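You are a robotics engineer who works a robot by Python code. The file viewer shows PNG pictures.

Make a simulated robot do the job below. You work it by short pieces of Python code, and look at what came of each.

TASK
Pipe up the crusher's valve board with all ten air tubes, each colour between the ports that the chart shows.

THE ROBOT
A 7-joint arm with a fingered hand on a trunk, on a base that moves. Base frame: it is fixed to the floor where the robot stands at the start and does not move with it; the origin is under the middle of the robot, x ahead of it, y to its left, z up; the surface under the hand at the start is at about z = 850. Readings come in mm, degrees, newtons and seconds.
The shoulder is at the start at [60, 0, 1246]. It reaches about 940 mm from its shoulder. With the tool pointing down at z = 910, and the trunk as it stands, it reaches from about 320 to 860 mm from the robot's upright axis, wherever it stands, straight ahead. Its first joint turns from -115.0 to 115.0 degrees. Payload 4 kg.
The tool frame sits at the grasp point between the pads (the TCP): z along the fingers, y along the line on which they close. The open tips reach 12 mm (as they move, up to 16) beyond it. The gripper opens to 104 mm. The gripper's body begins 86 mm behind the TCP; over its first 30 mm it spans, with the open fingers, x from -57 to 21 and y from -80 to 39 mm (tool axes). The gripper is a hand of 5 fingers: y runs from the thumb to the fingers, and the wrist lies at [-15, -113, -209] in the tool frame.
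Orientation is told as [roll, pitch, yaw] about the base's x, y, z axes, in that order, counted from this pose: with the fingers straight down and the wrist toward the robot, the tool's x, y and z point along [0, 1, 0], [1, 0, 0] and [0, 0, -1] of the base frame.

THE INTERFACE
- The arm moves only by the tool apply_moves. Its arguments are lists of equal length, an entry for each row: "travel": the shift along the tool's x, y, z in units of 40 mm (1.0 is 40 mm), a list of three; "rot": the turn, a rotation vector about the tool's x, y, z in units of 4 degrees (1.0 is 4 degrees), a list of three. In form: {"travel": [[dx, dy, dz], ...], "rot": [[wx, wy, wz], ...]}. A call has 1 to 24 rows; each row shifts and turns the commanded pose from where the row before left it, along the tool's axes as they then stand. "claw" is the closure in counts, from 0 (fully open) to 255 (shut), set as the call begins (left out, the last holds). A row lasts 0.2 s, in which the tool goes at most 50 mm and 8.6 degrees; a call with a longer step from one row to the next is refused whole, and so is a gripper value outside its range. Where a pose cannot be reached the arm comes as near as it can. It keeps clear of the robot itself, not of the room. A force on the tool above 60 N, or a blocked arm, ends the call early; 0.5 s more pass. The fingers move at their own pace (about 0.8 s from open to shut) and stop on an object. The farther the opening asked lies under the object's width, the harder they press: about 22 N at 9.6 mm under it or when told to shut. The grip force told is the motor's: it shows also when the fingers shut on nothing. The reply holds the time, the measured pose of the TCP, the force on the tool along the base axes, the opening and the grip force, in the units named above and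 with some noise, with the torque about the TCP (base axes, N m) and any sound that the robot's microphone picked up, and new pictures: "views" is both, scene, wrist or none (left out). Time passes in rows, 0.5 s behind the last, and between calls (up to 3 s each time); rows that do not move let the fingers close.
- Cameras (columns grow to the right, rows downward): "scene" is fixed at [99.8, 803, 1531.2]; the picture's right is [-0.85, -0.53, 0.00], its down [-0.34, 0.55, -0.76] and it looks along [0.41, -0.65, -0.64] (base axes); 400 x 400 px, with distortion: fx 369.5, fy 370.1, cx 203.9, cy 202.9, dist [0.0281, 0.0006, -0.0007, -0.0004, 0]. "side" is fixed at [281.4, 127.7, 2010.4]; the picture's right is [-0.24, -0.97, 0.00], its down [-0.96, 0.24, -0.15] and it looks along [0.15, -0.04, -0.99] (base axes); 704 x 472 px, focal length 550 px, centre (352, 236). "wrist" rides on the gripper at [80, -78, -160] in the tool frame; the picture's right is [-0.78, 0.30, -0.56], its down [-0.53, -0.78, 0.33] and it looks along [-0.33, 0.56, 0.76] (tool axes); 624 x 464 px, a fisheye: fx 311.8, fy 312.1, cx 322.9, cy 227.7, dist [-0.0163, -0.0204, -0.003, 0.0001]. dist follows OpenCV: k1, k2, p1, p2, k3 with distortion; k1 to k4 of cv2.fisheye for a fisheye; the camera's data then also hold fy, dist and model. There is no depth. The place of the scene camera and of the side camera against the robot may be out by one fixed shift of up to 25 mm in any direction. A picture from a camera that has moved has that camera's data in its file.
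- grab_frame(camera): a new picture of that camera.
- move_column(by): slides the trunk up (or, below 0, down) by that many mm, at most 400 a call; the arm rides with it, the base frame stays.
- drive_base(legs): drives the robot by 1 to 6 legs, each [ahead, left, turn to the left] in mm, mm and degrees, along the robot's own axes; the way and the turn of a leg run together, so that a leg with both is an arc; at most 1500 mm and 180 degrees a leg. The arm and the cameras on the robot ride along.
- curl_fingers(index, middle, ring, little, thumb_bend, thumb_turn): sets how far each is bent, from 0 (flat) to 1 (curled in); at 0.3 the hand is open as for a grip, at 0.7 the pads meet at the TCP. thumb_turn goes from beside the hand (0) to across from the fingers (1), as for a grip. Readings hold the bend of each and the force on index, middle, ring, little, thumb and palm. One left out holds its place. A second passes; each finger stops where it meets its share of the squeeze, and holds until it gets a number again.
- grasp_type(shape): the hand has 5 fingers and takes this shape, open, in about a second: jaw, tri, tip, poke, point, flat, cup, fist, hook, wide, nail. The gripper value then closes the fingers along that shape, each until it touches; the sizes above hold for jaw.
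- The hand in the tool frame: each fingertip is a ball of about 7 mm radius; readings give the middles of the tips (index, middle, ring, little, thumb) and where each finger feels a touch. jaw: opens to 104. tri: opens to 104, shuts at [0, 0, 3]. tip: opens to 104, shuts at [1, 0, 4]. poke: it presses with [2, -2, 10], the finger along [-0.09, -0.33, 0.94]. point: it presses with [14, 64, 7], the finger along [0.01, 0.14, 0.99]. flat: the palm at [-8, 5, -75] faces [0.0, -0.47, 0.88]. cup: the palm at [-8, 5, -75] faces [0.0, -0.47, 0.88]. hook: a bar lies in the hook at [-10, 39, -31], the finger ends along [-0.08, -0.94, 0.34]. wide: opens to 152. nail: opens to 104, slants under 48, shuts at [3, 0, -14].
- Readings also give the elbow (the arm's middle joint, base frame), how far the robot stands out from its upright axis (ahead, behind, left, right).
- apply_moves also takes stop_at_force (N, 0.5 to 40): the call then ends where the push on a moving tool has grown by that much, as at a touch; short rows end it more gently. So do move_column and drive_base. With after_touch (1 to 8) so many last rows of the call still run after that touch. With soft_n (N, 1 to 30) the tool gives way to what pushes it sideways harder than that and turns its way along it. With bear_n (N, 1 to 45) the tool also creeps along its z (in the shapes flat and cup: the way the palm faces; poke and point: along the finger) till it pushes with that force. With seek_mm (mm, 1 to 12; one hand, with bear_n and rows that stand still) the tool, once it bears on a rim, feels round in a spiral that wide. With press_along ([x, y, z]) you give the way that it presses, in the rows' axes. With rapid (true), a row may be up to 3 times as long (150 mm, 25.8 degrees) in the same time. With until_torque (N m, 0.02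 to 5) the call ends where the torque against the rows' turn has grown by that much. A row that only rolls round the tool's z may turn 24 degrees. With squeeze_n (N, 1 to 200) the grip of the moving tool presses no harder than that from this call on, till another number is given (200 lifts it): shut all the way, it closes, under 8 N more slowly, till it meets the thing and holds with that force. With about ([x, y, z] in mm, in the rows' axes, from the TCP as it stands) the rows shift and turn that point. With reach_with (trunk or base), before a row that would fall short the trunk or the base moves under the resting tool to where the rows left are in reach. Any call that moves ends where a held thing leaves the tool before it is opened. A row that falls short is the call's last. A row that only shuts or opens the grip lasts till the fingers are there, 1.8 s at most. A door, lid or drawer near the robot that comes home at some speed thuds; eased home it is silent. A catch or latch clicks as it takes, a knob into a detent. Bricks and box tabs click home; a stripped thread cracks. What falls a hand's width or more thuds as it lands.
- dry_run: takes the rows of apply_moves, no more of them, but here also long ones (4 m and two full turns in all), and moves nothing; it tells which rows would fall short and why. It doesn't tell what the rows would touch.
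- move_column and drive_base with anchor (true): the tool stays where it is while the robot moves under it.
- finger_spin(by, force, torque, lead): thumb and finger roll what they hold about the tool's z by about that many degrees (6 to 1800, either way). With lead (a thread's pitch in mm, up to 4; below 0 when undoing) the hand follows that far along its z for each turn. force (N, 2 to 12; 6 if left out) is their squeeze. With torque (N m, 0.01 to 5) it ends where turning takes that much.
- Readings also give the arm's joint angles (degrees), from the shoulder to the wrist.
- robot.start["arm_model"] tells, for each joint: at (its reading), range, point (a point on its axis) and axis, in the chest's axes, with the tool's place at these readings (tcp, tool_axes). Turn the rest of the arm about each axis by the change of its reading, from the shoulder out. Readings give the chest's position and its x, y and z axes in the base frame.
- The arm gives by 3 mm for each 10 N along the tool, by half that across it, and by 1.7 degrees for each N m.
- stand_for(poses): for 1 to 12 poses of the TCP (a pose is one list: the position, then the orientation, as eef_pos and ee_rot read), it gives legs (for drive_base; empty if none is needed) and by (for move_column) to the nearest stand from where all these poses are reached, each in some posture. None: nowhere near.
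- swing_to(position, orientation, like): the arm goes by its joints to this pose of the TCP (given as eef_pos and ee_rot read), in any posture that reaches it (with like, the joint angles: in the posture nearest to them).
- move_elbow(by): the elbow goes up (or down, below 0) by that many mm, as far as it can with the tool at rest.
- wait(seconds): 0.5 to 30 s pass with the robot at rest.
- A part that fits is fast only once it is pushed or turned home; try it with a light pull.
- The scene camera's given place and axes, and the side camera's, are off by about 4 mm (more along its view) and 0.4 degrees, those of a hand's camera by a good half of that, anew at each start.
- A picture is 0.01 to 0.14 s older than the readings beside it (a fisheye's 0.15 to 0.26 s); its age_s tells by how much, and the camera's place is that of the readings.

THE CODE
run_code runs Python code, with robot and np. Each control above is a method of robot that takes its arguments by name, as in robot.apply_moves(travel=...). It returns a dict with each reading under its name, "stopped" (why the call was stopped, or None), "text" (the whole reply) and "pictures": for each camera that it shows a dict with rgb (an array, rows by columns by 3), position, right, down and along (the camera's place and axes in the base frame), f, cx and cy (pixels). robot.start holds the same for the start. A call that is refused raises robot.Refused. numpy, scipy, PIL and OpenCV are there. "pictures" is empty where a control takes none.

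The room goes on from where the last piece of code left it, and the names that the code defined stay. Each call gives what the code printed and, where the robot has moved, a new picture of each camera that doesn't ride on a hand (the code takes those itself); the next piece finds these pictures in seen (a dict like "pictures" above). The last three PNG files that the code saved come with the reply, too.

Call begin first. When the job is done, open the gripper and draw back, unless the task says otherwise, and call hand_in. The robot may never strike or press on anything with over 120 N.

Request:
begin()

```text
The code runs in /workdir/runs/start0.
clock: 0.0
eef_pos: [279.3, -352.4, 1115.5]
ee_rot: [0.0, 0.0, 0.0]
contact_force: [-0.4, 0.5, 0.0]
wrist_torque: [-0.02, 0.02, 0.02]
gripper_width: 103.5
gripper_force: 0.1
shape: jaw
bend: [0.3, 0.3, 0.3, 0.3, 0.3, 0.97]
finger forces: [0.0, 0.0, 0.1, 0.1, 0.0, 0.0]
fingertips: [[6.5, 58.2, 3.8], [-10.4, 58.4, 3.9], [-28.0, 59.1, 0.3], [-43.6, 57.3, -20.0], [0.8, -58.3, 2.1]]
joint angles: [76.6, 22.2, 3.2, 112.3, -129.4, -46.4, 69.9]
elbow: [91.3, -127.4, 1571.6]
trunk travel left (down, up): [-826.0, 164.0]
robot x, y, heading: [-1.9, 1.9, 0.3]
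stands out: [356.0, 276.0, 276.0, 423.0]
chest position: [0.7, -1.0, 1245.2]
chest axes: [[1.0, 0.0, -0.0004], [0.0, 1.0, 0.0005], [0.0004, -0.0005, 1.0]]
at 0 s; pictures: scene, side
```

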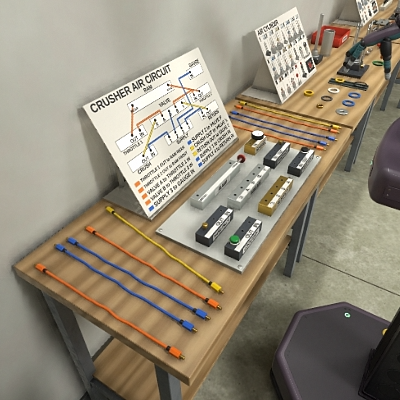

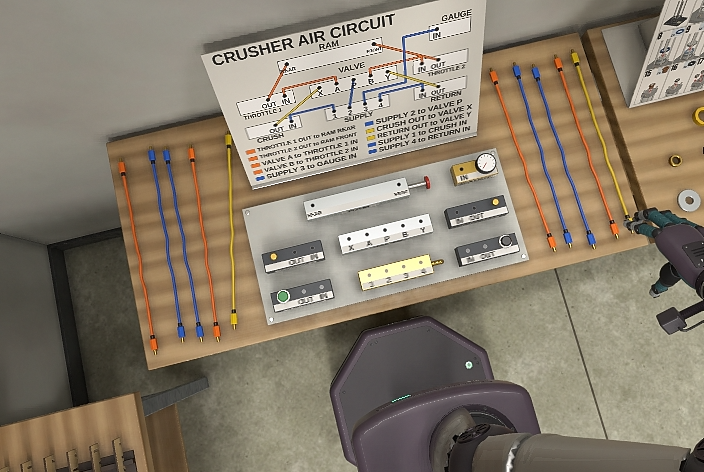

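```python
import numpy as np, cv2, os, json
from PIL import Image
print({k:(v if k!='pictures' else None) for k,v in robot.start.items()})
print(robot.start['pictures'].keys())
for k,p in robot.start['pictures'].items():
    print(k,{a:(b if a!='rgb' else b.shape) for a,b in p.items()})
s=robot.start['pictures']['side']['rgb']
Image.fromarray(s[0:200,190:500]).resize((1395,900),Image.LANCZOS).save('a.png')
Image.fromarray(s[130:340,230:540]).resize((1395,945),Image.LANCZOS).save('b.png')
w=robot.grab_frame(camera='wrist')
print({k:v for k,v in w.items() if k!='pictures'})
p=w['pictures']['wrist']
print({a:(b if a!='rgb' else b.shape) for a,b in p.items()})
Image.fromarray(p['rgb']).resize((1248,928),Image.LANCZOS).save('c.png')
print([a for a in dir(robot) if not a.startswith('_')])
```

```text
{'stopped': None, 'text': 'clock: 0.0\neef_pos: [279.3, -352.4, 1115.5]\nee_rot: [0.0, 0.0, 0.0]\ncontact_force: [-0.4, 0.5, 0.0]\nwrist_torque: [-0.02, 0.02, 0.02]\ngripper_width: 103.5\ngripper_force: 0.1\nshape: jaw\nbend: [0.3, 0.3, 0.3, 0.3, 0.3, 0.97]\nfinger forces: [0.0, 0.0, 0.1, 0.1, 0.0, 0.0]\nfingertips: [[6.5, 58.2, 3.8], [-10.4, 58.4, 3.9], [-28.0, 59.1, 0.3], [-43.6, 57.3, -20.0], [0.8, -58.3, 2.1]]\njoint angles: [76.6, 22.2, 3.2, 112.3, -129.4, -46.4, 69.9]\nelbow: [91.3, -127.4, 1571.6]\ntrunk travel left (down, up): [-826.0, 164.0]\nrobot x, y, heading: [-1.9, 1.9, 0.3]\nstands out: [356.0, 276.0, 276.0, 423.0]\nchest position: [0.7, -1.0, 1245.2]\nchest axes: [[1.0, 0.0, -0.0004], [0.0, 1.0, 0.0005], [0.0004, -0.0005, 1.0]]', 'clock': 0.0, 'eef_pos': [279.3, -352.4, 1115.5], 'ee_rot': [0.0, 0.0, 0.0], 'contact_force': [-0.4, 0.5, 0.0], 'wrist_torque': [-0.02, 0.02, 0.02], 'gripper_width': 103.5, 'gripper_force': 0.1, 'shape': 'jaw', 'bend': [0.3, 0.3, 0.3, 0.3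, 0.3, 0.97], 'finger forces': [0.0, 0.0, 0.1, 0.1, 0.0, 0.0], 'fingertips': [[6.5, 58.2, 3.8], [-10.4, 58.4, 3.9], [-28.0, 59.1, 0.3], [-43.6, 57.3, -20.0], [0.8, -58.3, 2.1]], 'joint angles': [76.6, 22.2, 3.2, 112.3, -129.4, -46.4, 69.9], 'elbow': [91.3, -127.4, 1571.6], 'trunk travel left (down, up)': [-826.0, 164.0], 'robot x, y, heading': [-1.9, 1.9, 0.3], 'stands out': [356.0, 276.0, 276.0, 423.0], 'chest position': [0.7, -1.0, 1245.2], 'chest axes': [[1.0, 0.0, -0.0004], [0.0, 1.0, 0.0005], [0.0004, -0.0005, 1.0]], 'pictures': None, 'arm_model': {'at': [76.62, 22.22, 3.23, 112.33, -129.41, -46.39, 69.9], 'range': [[-112.0, 112.0], [-18.0, 155.0], [-147.0, 147.0], [2.0, 152.0], [-164.0, 164.0], [-115.0, 115.0], [-172.0, 172.0]], 'point': [[59.5, 0.6, -99.9], [59.5, 0.7, 0.1], [68.7, -37.9, 97.4], [90.0, -127.9, 324.2], [114.2, -204.1, 245.8], [165.5, -366.0, 79.1], [207.6, -366.0, 23.2]], 'axis': [[0.0004, -0.0005, -1.0], [0.9728, 0.2315, 0.0003], [0.0872, -0.3673, 0.926], [0.9592, 0.2819, 0.0216], [0.2157, -0.6804, -0.7004], [-0.7502, 0.3436, -0.5649], [0.6013, -0.0006, -0.799]], 'slides': [False, False, False, False, False, False, False], 'tcp': [278.9, -351.2, -130.2], 'tool_axes': [[0.0003, 1.0, -0.0006], [1.0, -0.0003, -0.0007], [-0.0007, -0.0006, -1.0]]}}
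dict_keys(['scene', 'wrist', 'side'])
scene {'position': array([  99.8,  803. , 1531.2]), 'right': array([-0.8456, -0.5338,  0.    ]), 'down': array([-0.3441,  0.545 , -0.7646]), 'along': array([ 0.4082, -0.6465, -0.6445]), 'f': 369.5, 'cx': 203.9, 'cy': 202.9, 'fy': 370.1, 'dist': array([ 0.0281,  0.0006, -0.0007, -0.0004,  0.    ]), 'model': 'radial', 'age_s': 0.119, 'rgb': (400, 400, 3)}
wrist {'position': array([ 202. , -271.3, 1273.9]), 'right': array([ 0.2982, -0.7756,  0.5564]), 'down': array([-0.7756, -0.5367, -0.3324]), 'along': array([ 0.5564, -0.3324, -0.7616]), 'f': 311.8, 'cx': 322.9, 'cy': 227.7, 'fy': 312.1, 'dist': array([-0.0163, -0.0204, -0.003 ,  0.0001]), 'model': 'fisheye', 'age_s': 0.253, 'rgb': (464, 624, 3)}
side {'position': array([ 281.4,  127.7, 2010.4]), 'right': array([-0.2446, -0.9696,  0.    ]), 'down': array([-0.9579,  0.2416, -0.1548]), 'along': array([ 0.1501, -0.0379, -0.9879]), 'f': 550.3, 'cx': 352.0, 'cy': 236.0, 'age_s': 0.122, 'rgb': (472, 704, 3)}
{'stopped': None, 'text': 'taken', 'taken': ''}
{'position': array([ 202. , -271.3, 1273.9]), 'right': array([ 0.2982, -0.7756,  0.5564]), 'down': array([-0.7756, -0.5367, -0.3324]), 'along': array([ 0.5564, -0.3324, -0.7616]), 'f': 311.8, 'cx': 322.9, 'cy': 227.7, 'fy': 312.1, 'dist': array([-0.0163, -0.0204, -0.003 ,  0.0001]), 'model': 'fisheye', 'age_s': 0.253, 'rgb': (464, 624, 3)}
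['Refused', 'start']
at 0 s; pictures: a.png, b.png, c.png
```

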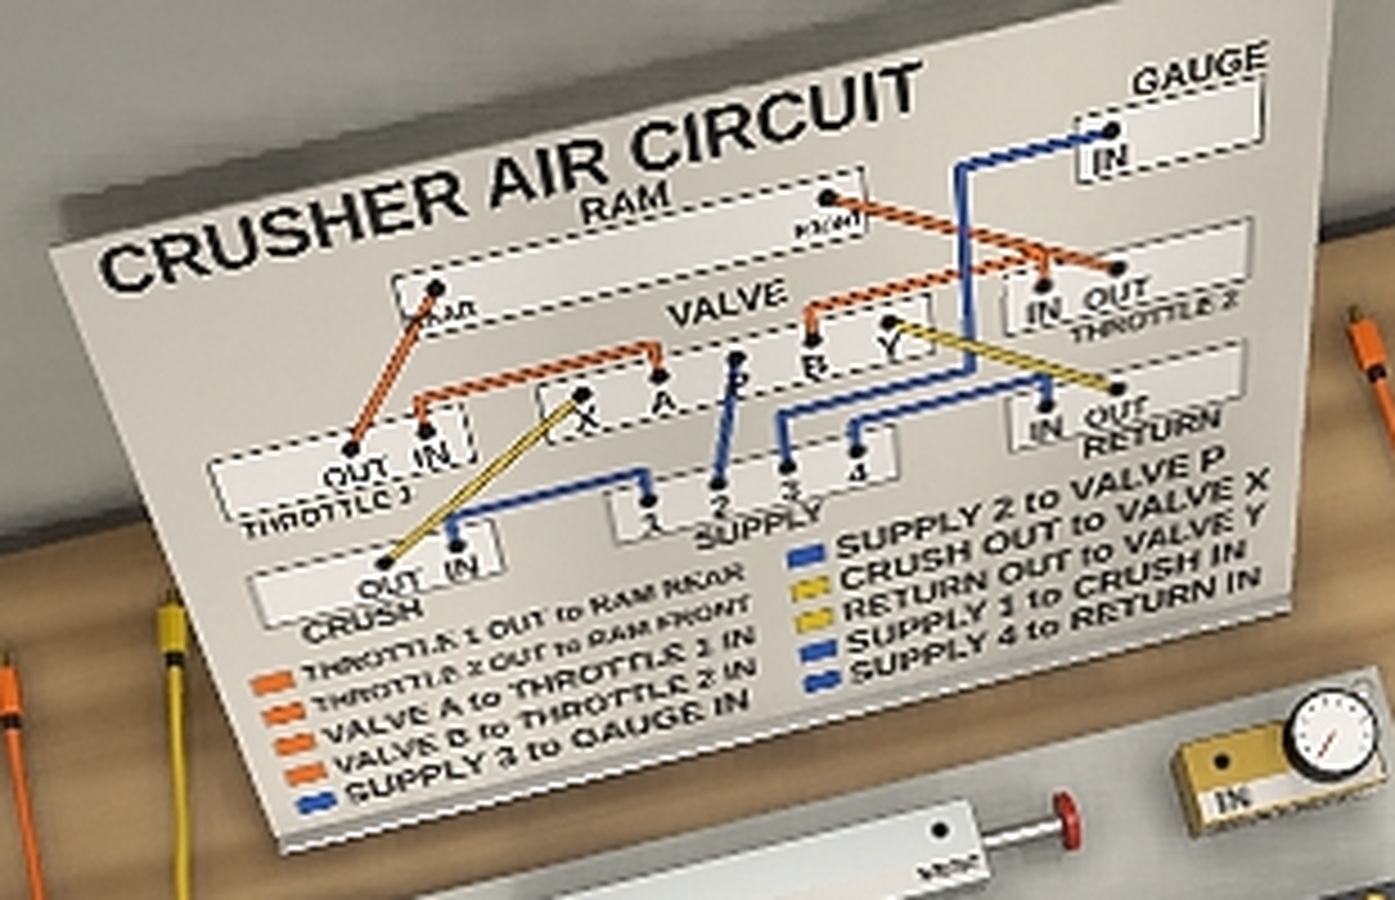

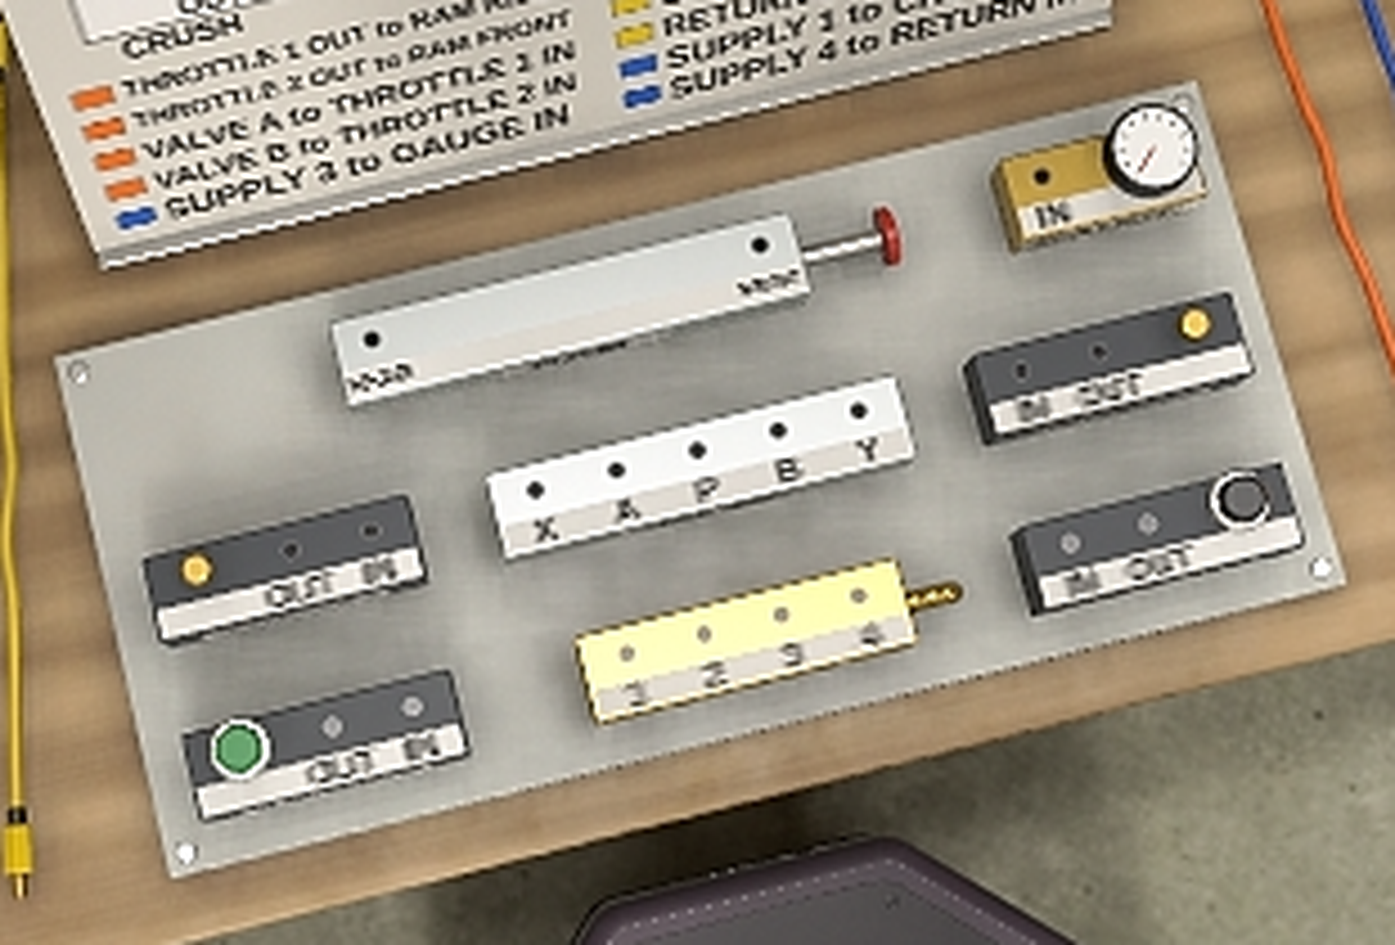

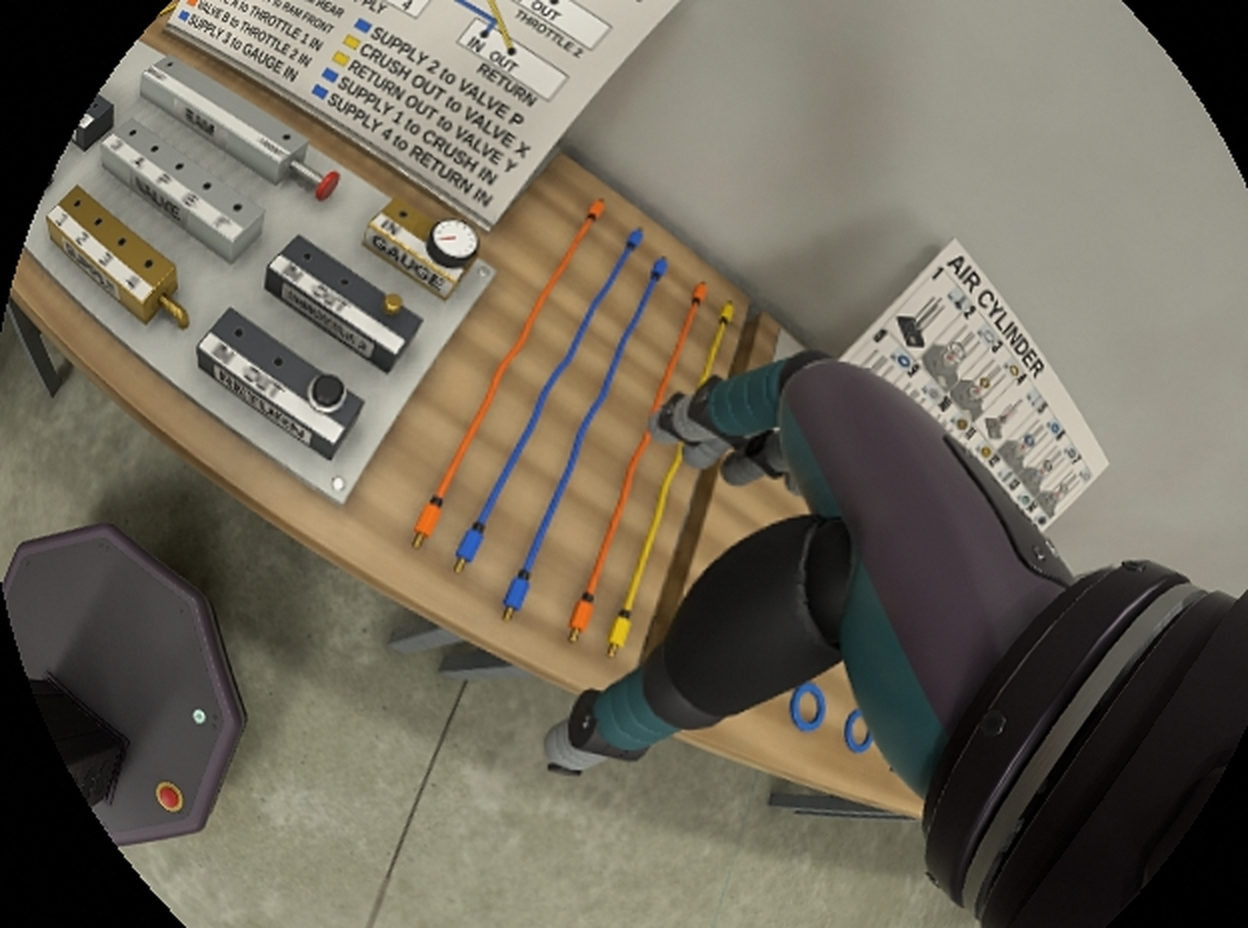

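```python
import time, datetime
from scipy.spatial.transform import Rotation as Rot
np.set_printoptions(precision=1,suppress=True,linewidth=160)
R0=np.array([[0,1,0],[1,0,0],[0,0,-1.]]).T
def rpy2R(r): return Rot.from_euler('xyz',r,degrees=True).as_matrix()@R0
def R2rpy(R): return Rot.from_matrix(R@R0.T).as_euler('xyz',degrees=True)
def camR(p): return np.array([p['right'],p['down'],p['along']],float).T
def Kof(p): return np.array([[p['f'],0,p['cx']],[0,p.get('fy',p['f']),p['cy']],[0,0,1.]])
def ray(p,uv):
    uv=np.array(uv,float).reshape(-1,1,2)
    m=p.get('model')
    if m=='fisheye':
        x=(uv[:,0,0]-p['cx'])/p['f']; y=(uv[:,0,1]-p['cy'])/p['fy']
        rd=np.hypot(x,y); th=rd.copy(); k=p['dist']
        for _ in range(20):
            th=rd/(1+k[0]*th**2+k[1]*th**4+k[2]*th**6+k[3]*th**8)
        s=np.sin(th)/np.maximum(rd,1e-9)
        d=np.c_[x*s,y*s,np.cos(th)]
    else:
        n=cv2.undistortPoints(uv,Kof(p),np.array(p['dist'],float) if m=='radial' else None)[:,0,:]
        d=np.c_[n,np.ones(len(n))]
    d=d@camR(p).T
    return d/np.linalg.norm(d,axis=1,keepdims=True)
def proj(p,P):
    P=np.array(P,float).reshape(-1,3)
    c=(P-p['position'])@camR(p)
    m=p.get('model')
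    if m=='fisheye':
        r=np.hypot(c[:,0],c[:,1]); th=np.arctan2(r,c[:,2]); k=p['dist']
        td=th*(1+k[0]*th**2+k[1]*th**4+k[2]*th**6+k[3]*th**8)
        s=td/np.maximum(r,1e-9)
        return np.c_[p['cx']+p['f']*c[:,0]*s,p['cy']+p['fy']*c[:,1]*s]
    o,_=cv2.projectPoints(c,np.zeros(3),np.zeros(3),Kof(p),np.array(p['dist'],float) if m=='radial' else None)
    return o[:,0,:]
def onz(p,uv,z):
    d=ray(p,uv); t=(z-p['position'][2])/d[:,2]
    return p['position']+d*t[:,None]
def tri(obs):
    A=np.zeros((3,3));b=np.zeros(3)
    for p,uv in obs:
        d=ray(p,uv)[0]; M=np.eye(3)-np.outer(d,d); A+=M; b+=M@p['position']
    X=np.linalg.solve(A,b)
    return X,[float(np.linalg.norm(proj(p,X)[0]-uv)) for p,uv in obs]
S0=robot.start['pictures']['side']; W0=p; C0=robot.start['pictures']['scene']
bp={'REAR':(371,340),'FRONT':(760,245),'GIN':(1042,177),'X':(536,490),'A':(616,470),'P':(697,450),'B':(778,430),'Y':(858,411),
'T1OUT':(291,550),'T1IN':(370,531),'T2IN':(1021,371),'T2OUT':(1099,351),'COUT':(332,726),'CIN':(413,707),'S1':(627,653),'S2':(704,634),'S3':(781,615),'S4':(858,596),'RIN':(1070,543),'ROUT':(1148,523)}
suv={k:(230+(v[0]+.5)/4.5-.5,130+(v[1]+.5)/4.5-.5) for k,v in bp.items()}
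for k,v in suv.items(): print(k,onz(S0,v,885)[0])
wuv={'FRONT':(286,137),'GIN':(403,213),'Y':(207,186),'T2IN':(307,255),'T2OUT':(345,283),'RIN':(238,332),'ROUT':(278,361),'S4':(148,264)}
for k,v in wuv.items(): print(k,tri([(S0,suv[k]),(W0,np.array(v)/2-.25)]))
for n,uv in dict(tl=(106,139),bl=(149,369),tr=(580,35),br=(640,245),o1=(122,169),o2=(153,343),y1=(228,141),y2=(234,320),ro1=(494,76),ro2=(552,242),ry1=(575,58),ry2=(627,220),chL=(252,189),chR=(477,136)).items(): print(n,onz(S0,uv,855)[0])
Image.fromarray(s[120:380,100:260]).resize((800,1300),Image.LANCZOS).save('a.png')
Image.fromarray(C0['rgb']).resize((1200,1200),Image.LANCZOS).save('b.png')
```

```text
REAR [536.  149.5 885. ]
FRONT [535.6 -37.2 885. ]
GIN [ 534.9 -173.9  885. ]
X [449.   92.4 885. ]
A [449.   54.4 885. ]
P [448.9  15.9 885. ]
B [448.8 -22.7 885. ]
Y [448.4 -60.9 885. ]
T1OUT [449.5 207.9 885. ]
T1IN [449.2 170.8 885. ]
T2IN [ 448.1 -139.   885. ]
T2OUT [ 448.3 -176.7  885. ]
COUT [366.7 208.3 885. ]
CIN [366.1 170.7 885. ]
S1 [366.1  70.5 885. ]
S2 [365.9  34.3 885. ]
S3 [365.7  -1.9 885. ]
S4 [365.5 -38.3 885. ]
RIN [ 365.3 -138.9  885. ]
ROUT [ 365.5 -176.1  885. ]
FRONT (array([532.4, -35.2, 899.9]), [0.0924521974662291, 0.09861989965545469])
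GIN (array([ 529.8, -167.8,  905.9]), [0.29904613193214064, 0.39063149130766783])
Y (array([434.3, -48.3, 933.9]), [3.958467815296698, 5.396530494427491])
T2IN (array([ 445.8, -134.8,  905.7]), [0.5040519781674557, 0.6853195762030023])
T2OUT (array([ 445.9, -171.8,  904.7]), [0.31171580329346726, 0.42418271794914447])
RIN (array([ 365.6, -135.1,  906.3]), [1.1005919419554815, 1.6177848505871646])
ROUT (array([ 365.4, -171.2,  907.7]), [0.98769615918781, 1.483572989656012])
S4 (array([366.9, -37.3, 899.5]), [1.3434653116392052, 1.8031404183239788])
tl [796.5 552.2 855. ]
bl [291.3 553.8 855. ]
tr [ 775.9 -527.2  855. ]
br [ 288.9 -503.9  855. ]
o1 [721.3 530.6 855. ]
o2 [340.8 536.  855. ]
y1 [726.9 294.6 855. ]
y2 [345.7 364.  855. ]
ro1 [ 729.3 -311.4  855. ]
ro2 [ 340.7 -324.9  855. ]
ry1 [ 725.9 -499.3  855. ]
ry2 [ 346.9 -494.4  855. ]
chL [609.  267.2 855. ]
chR [ 604.8 -235.9  855. ]
at 0 s; pictures: a.png, b.png
```

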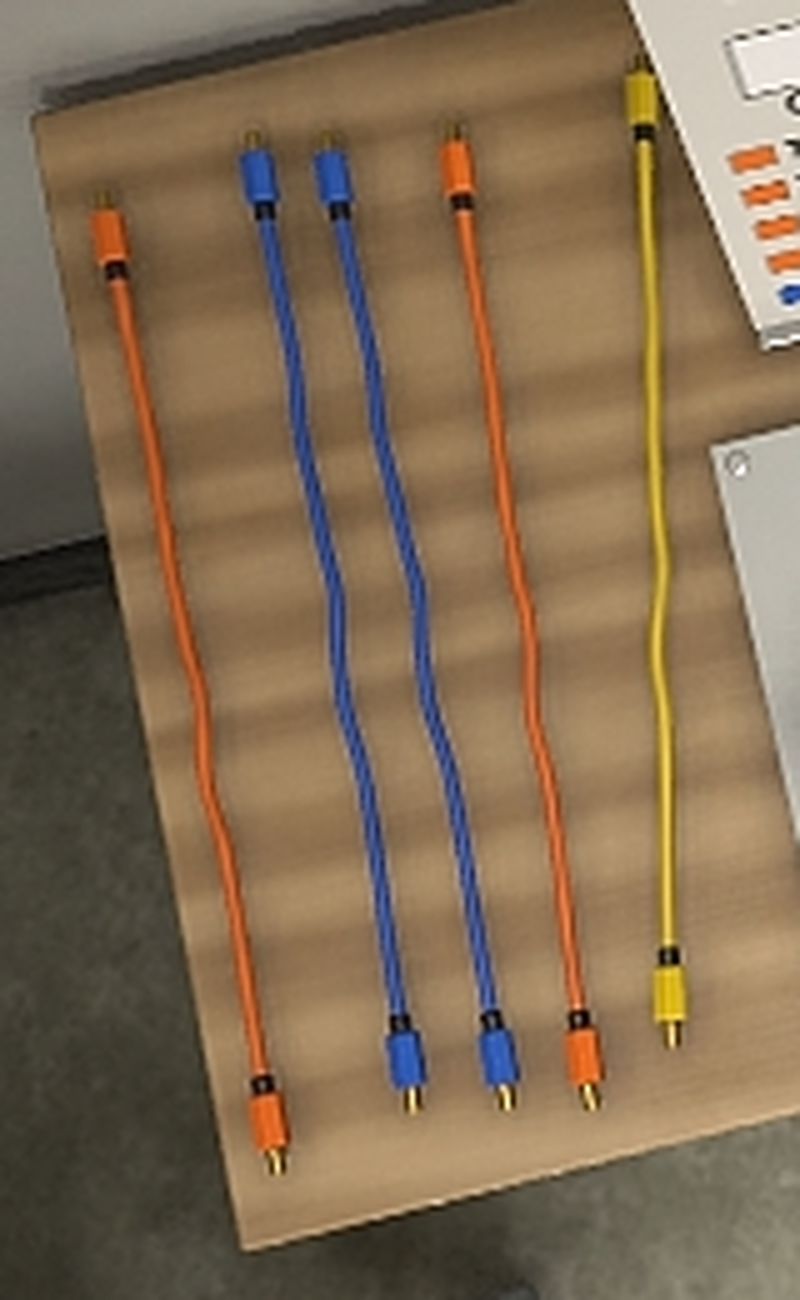

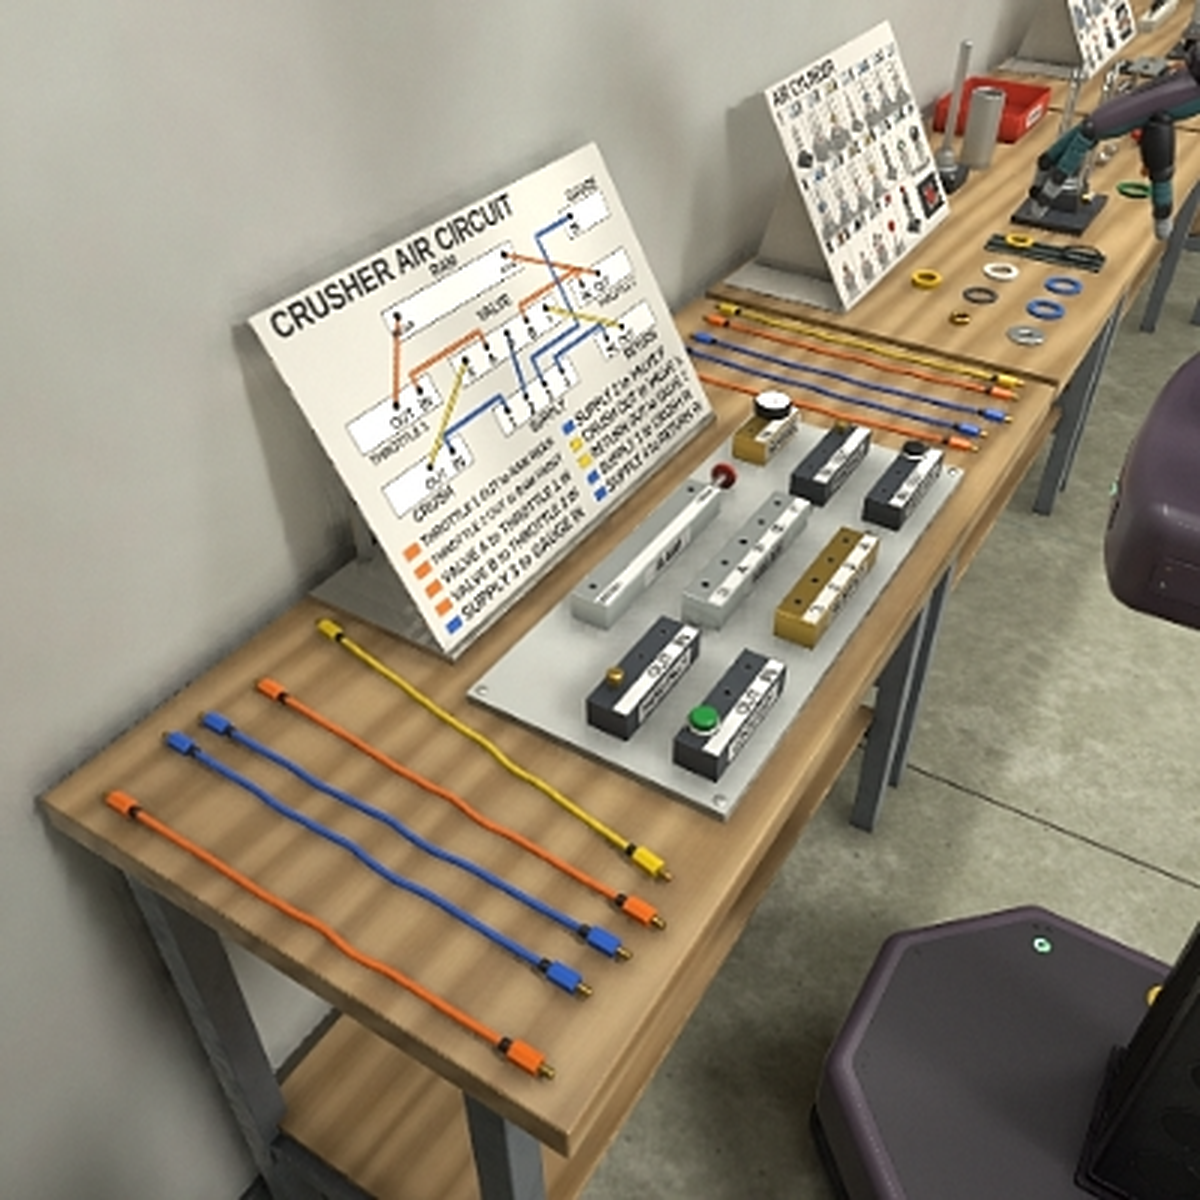

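```python
st=dict(robot.start)
def upd(r):
    global st
    if 'eef_pos' in r: st=r
    return r
def cur(): return np.array(st['eef_pos'],float), rpy2R(st['ee_rot'])
def brief(r=None):
    r=r or st
    ex=[l for l in r['text'].split('\n') if not any(l.startswith(k) for k in ['clock','eef_pos','ee_rot','contact_force','wrist_torque','gripper_','shape','bend','finger forces','fingertips','joint angles','elbow','trunk travel','robot x','stands out','chest'])]
    print('t',r['clock'],'pos',r['eef_pos'],'rot',r['ee_rot'],'F',r['contact_force'],'T',r['wrist_torque'],'w',r['gripper_width'],'ff',r['finger forces'],'stop',r['stopped'],ex)
def mkrows(path,p0=None,Rs=None,v=30,w=6,maxrows=None):
    if p0 is None: p0,Rs=cur()
    tr=[];ro=[]
    p=np.array(p0,float);R=Rs.copy()
    for (p1,R1) in path:
        p1=np.array(p1,float)
        if R1 is None: R1=R
        rv=Rot.from_matrix(R.T@R1).as_rotvec(degrees=True)
        n=max(1,int(np.ceil(max(np.linalg.norm(p1-p)/v,np.linalg.norm(rv)/w)-1e-9)))
        dp=(p1-p)/n; dR=Rot.from_rotvec(rv/n,degrees=True).as_matrix()
        for i in range(n):
            tr.append((R.T@dp/40).tolist()); ro.append((rv/n/4).tolist()); R=R@dR
        p=p1;R=R1.copy()
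    return tr,ro
def dry(path,v=200,w=40):
    tr,ro=mkrows(path,v=v,w=w)
    return robot.dry_run(travel=tr,rot=ro)['text']
def go(path,v=30,w=6,quiet=False,**kw):
    tr,ro=mkrows(path,v=v,w=w)
    for i in range(0,len(tr),24):
        r=upd(robot.apply_moves(travel=tr[i:i+24],rot=ro[i:i+24],**kw))
        if r['stopped']: break
    if not quiet or r['stopped']: brief(r)
    return r
def still(n=2,**kw):
    return upd(robot.apply_moves(travel=[[0,0,0]]*n,rot=[[0,0,0]]*n,**kw))
def grab(c='wrist'):
    p=robot.grab_frame(camera=c)['pictures'][c]
    p['tcp']=cur()
    return p
def save(p,name,box=None,k=2):
    im=p['rgb'] if isinstance(p,dict) else p
    if box is not None:
        x0,y0,x1,y1=[int(b) for b in box]; im=im[max(y0,0):y1,max(x0,0):x1]
    Image.fromarray(im).resize((int(im.shape[1]*k),int(im.shape[0]*k)),Image.LANCZOS).save(name)
ims=[]
for sh in ['tip','nail']:
    r=upd(robot.grasp_type(shape=sh)); print(sh,r['bend'],r['fingertips'],r['gripper_width'])
    for c in [150,200,225,255]:
        r=still(4,claw=c); print(c,r['bend'],r['fingertips'],r['gripper_width'])
        if c==200:
            save(grab(),sh+'.png'); ims.append(grab('scene')['rgb'][0:120,280:400])
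    r=still(4,claw=0)
save(np.hstack(ims),'c.png',k=6)
```

```text
tip [0.31, 0.9, 0.92, 0.92, 0.3, 0.97] [[0.7, 57.7, 2.8], [-9.3, -3.9, -42.3], [-25.2, -8.5, -51.2], [-37.5, -8.7, -55.8], [0.8, -58.3, 2.1]] 102.9
150 [0.53, 0.93, 0.95, 0.96, 0.54, 1.0] [[0.2, 27.9, 4.9], [-9.2, -3.1, -46.8], [-25.5, -7.8, -56.2], [-35.8, -7.2, -62.2], [1.2, -29.0, 3.4]] 42.8
200 [0.61, 0.93, 0.95, 0.96, 0.62, 1.0] [[-0.5, 17.6, 4.4], [-9.2, -3.1, -46.8], [-25.5, -7.8, -56.2], [-37.4, -7.8, -60.9], [-0.2, -18.8, 2.9]] 22.2
225 [0.65, 0.93, 0.95, 0.96, 0.66, 1.0] [[1.3, 13.2, 4.1], [-9.2, -3.1, -46.8], [-25.1, -7.4, -55.7], [-36.8, -8.0, -62.3], [0.1, -13.7, 2.7]] 10.7
255 [0.7, 0.99, 1.0, 1.0, 0.7, 1.0] [[1.9, 2.8, 4.7], [-8.9, -3.3, -56.1], [-24.2, -6.8, -63.6], [-36.9, -6.1, -68.9], [-4.3, -3.0, 2.6]] 0.0
nail [0.31, 0.93, 0.95, 0.96, 0.33, 0.98] [[-0.5, 58.4, 2.8], [-9.2, -3.9, -46.6], [-24.4, -6.5, -55.9], [-36.9, -7.5, -62.6], [0.4, -60.2, 2.2]] 103.2
150 [0.63, 0.93, 0.95, 0.96, 0.41, 1.0] [[0.6, 27.6, -13.7], [-9.2, -3.9, -46.6], [-23.8, -6.9, -54.7], [-36.9, -7.5, -62.6], [1.2, -29.4, -15.2]] 43.0
200 [0.72, 0.93, 0.95, 0.96, 0.5, 1.0] [[2.9, 18.5, -13.7], [-9.2, -3.9, -46.6], [-25.3, -6.6, -55.7], [-36.6, -8.1, -61.0], [2.2, -18.9, -15.4]] 23.0
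225 [0.73, 0.93, 0.95, 0.96, 0.5, 1.0] [[3.7, 12.4, -13.1], [-9.2, -3.9, -46.6], [-25.3, -6.6, -55.7], [-36.6, -8.6, -61.6], [2.7, -13.8, -14.9]] 11.7
255 [0.77, 1.0, 1.0, 1.0, 0.5, 1.0] [[4.6, 2.6, -14.3], [-8.5, -4.7, -56.7], [-24.8, -5.7, -64.8], [-36.1, -6.2, -69.7], [0.8, -6.9, -16.0]] 0.0
at 24 s; pictures: scene, side, tip.png, nail.png, c.png
```

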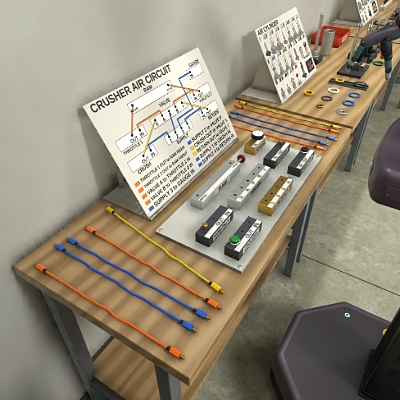

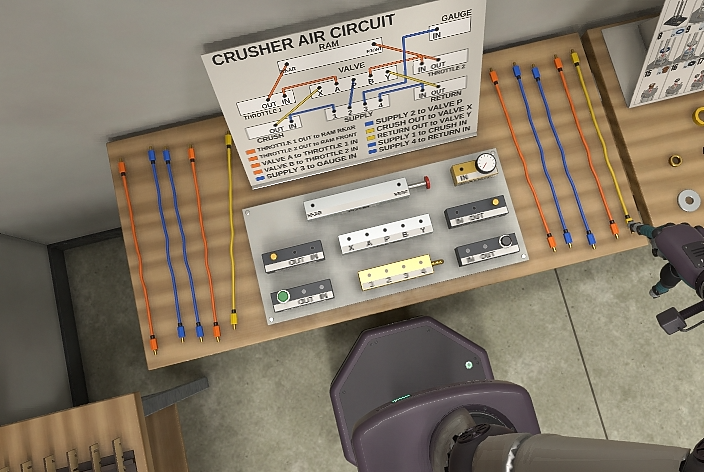

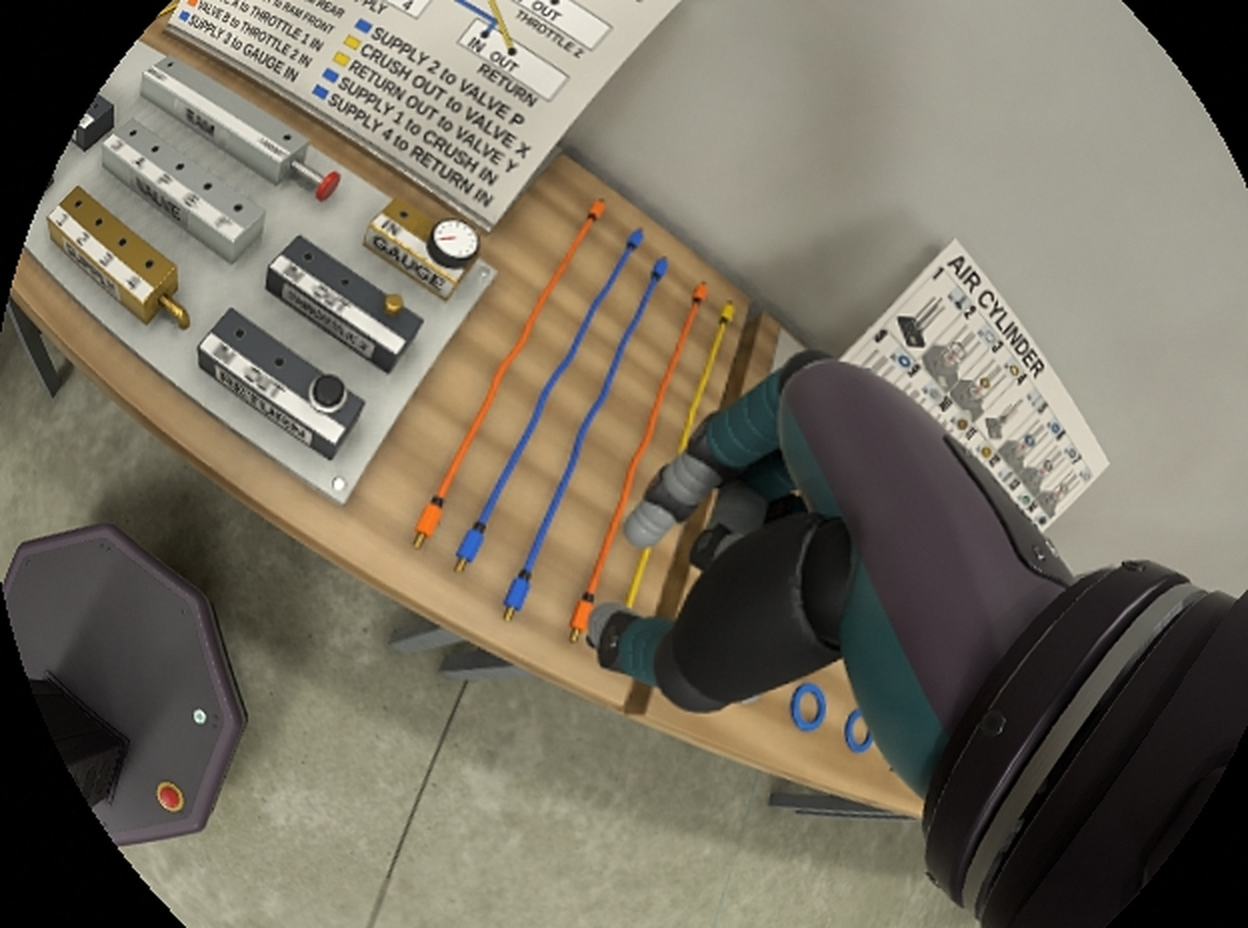

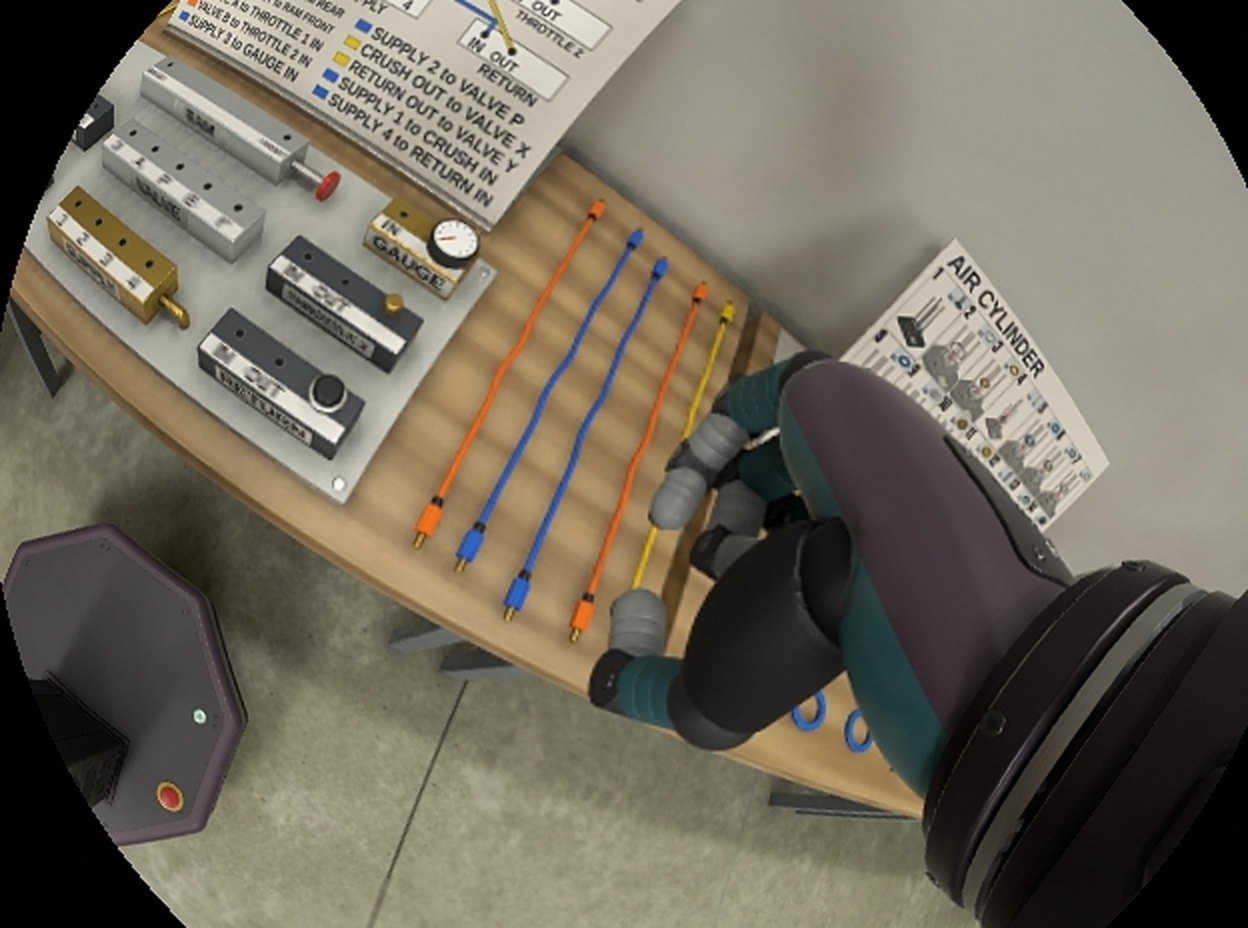

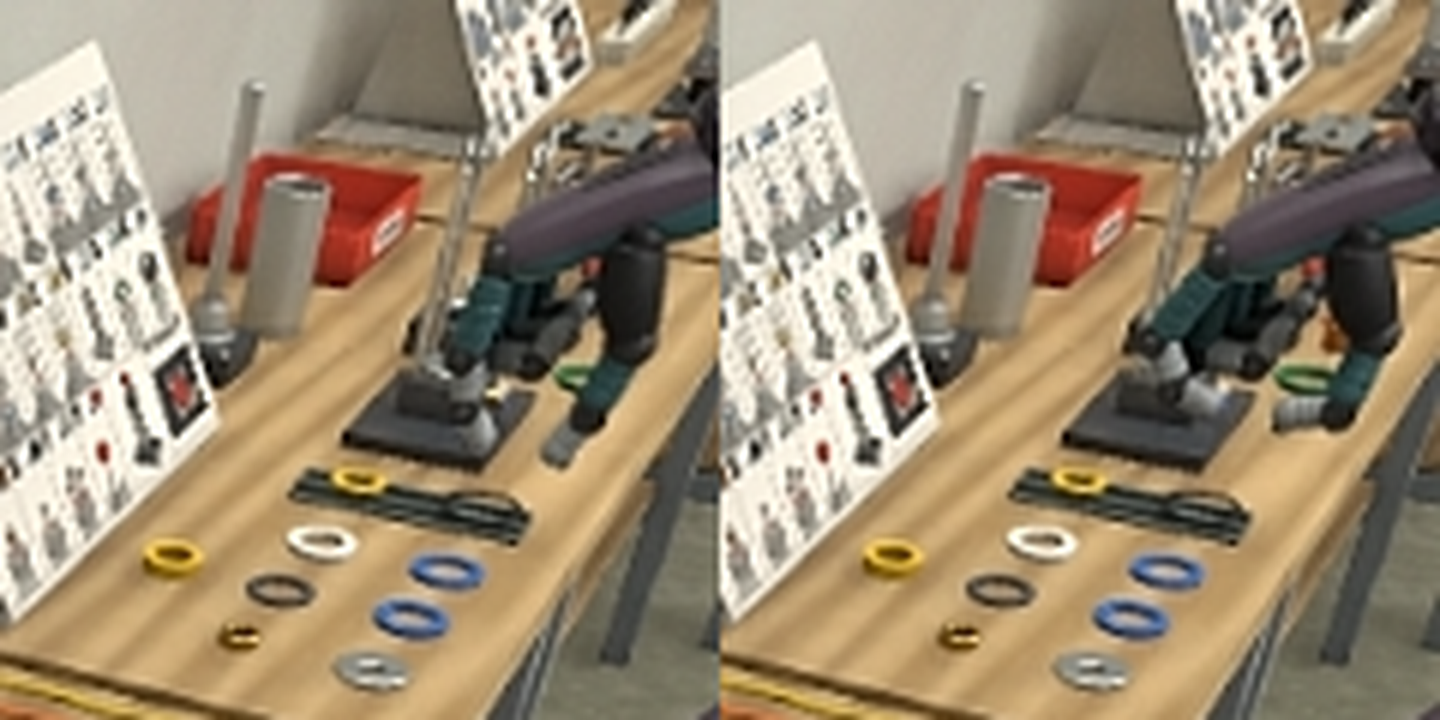

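```python
upd(robot.grasp_type(shape='tip'))
still(3,claw=200)
print(dry([([340,-380,960],R0)]))
go([([340,-380,960],R0)])
still(2)
sv=[grab()]
save(sv[0],'a.png')
save(sv[0],'b.png',box=(150,120,350,300),k=6)
```

```text
every row is in reach
fingertips at the last pose, as now bent (base frame): [[358.0, -380.0, 955.0], [337.0, -388.0, 1006.0], [333.0, -405.0, 1014.0], [332.0, -417.0, 1021.0], [321.0, -380.0, 956.0]]
t 30.6 pos [340.5, -382.4, 959.3] rot [0.1, 0.1, 0.0] F [0.5, 0.3, -0.5] T [0.02, 0.01, 0.0] w 20.9 ff [0.0, 0.1, 0.0, 0.1, 0.0, 0.1] stop None ["joints allow a turn about the tool's z of: [20.0, -290.0]"]
at 31 s; pictures: scene, side, a.png, b.png
```

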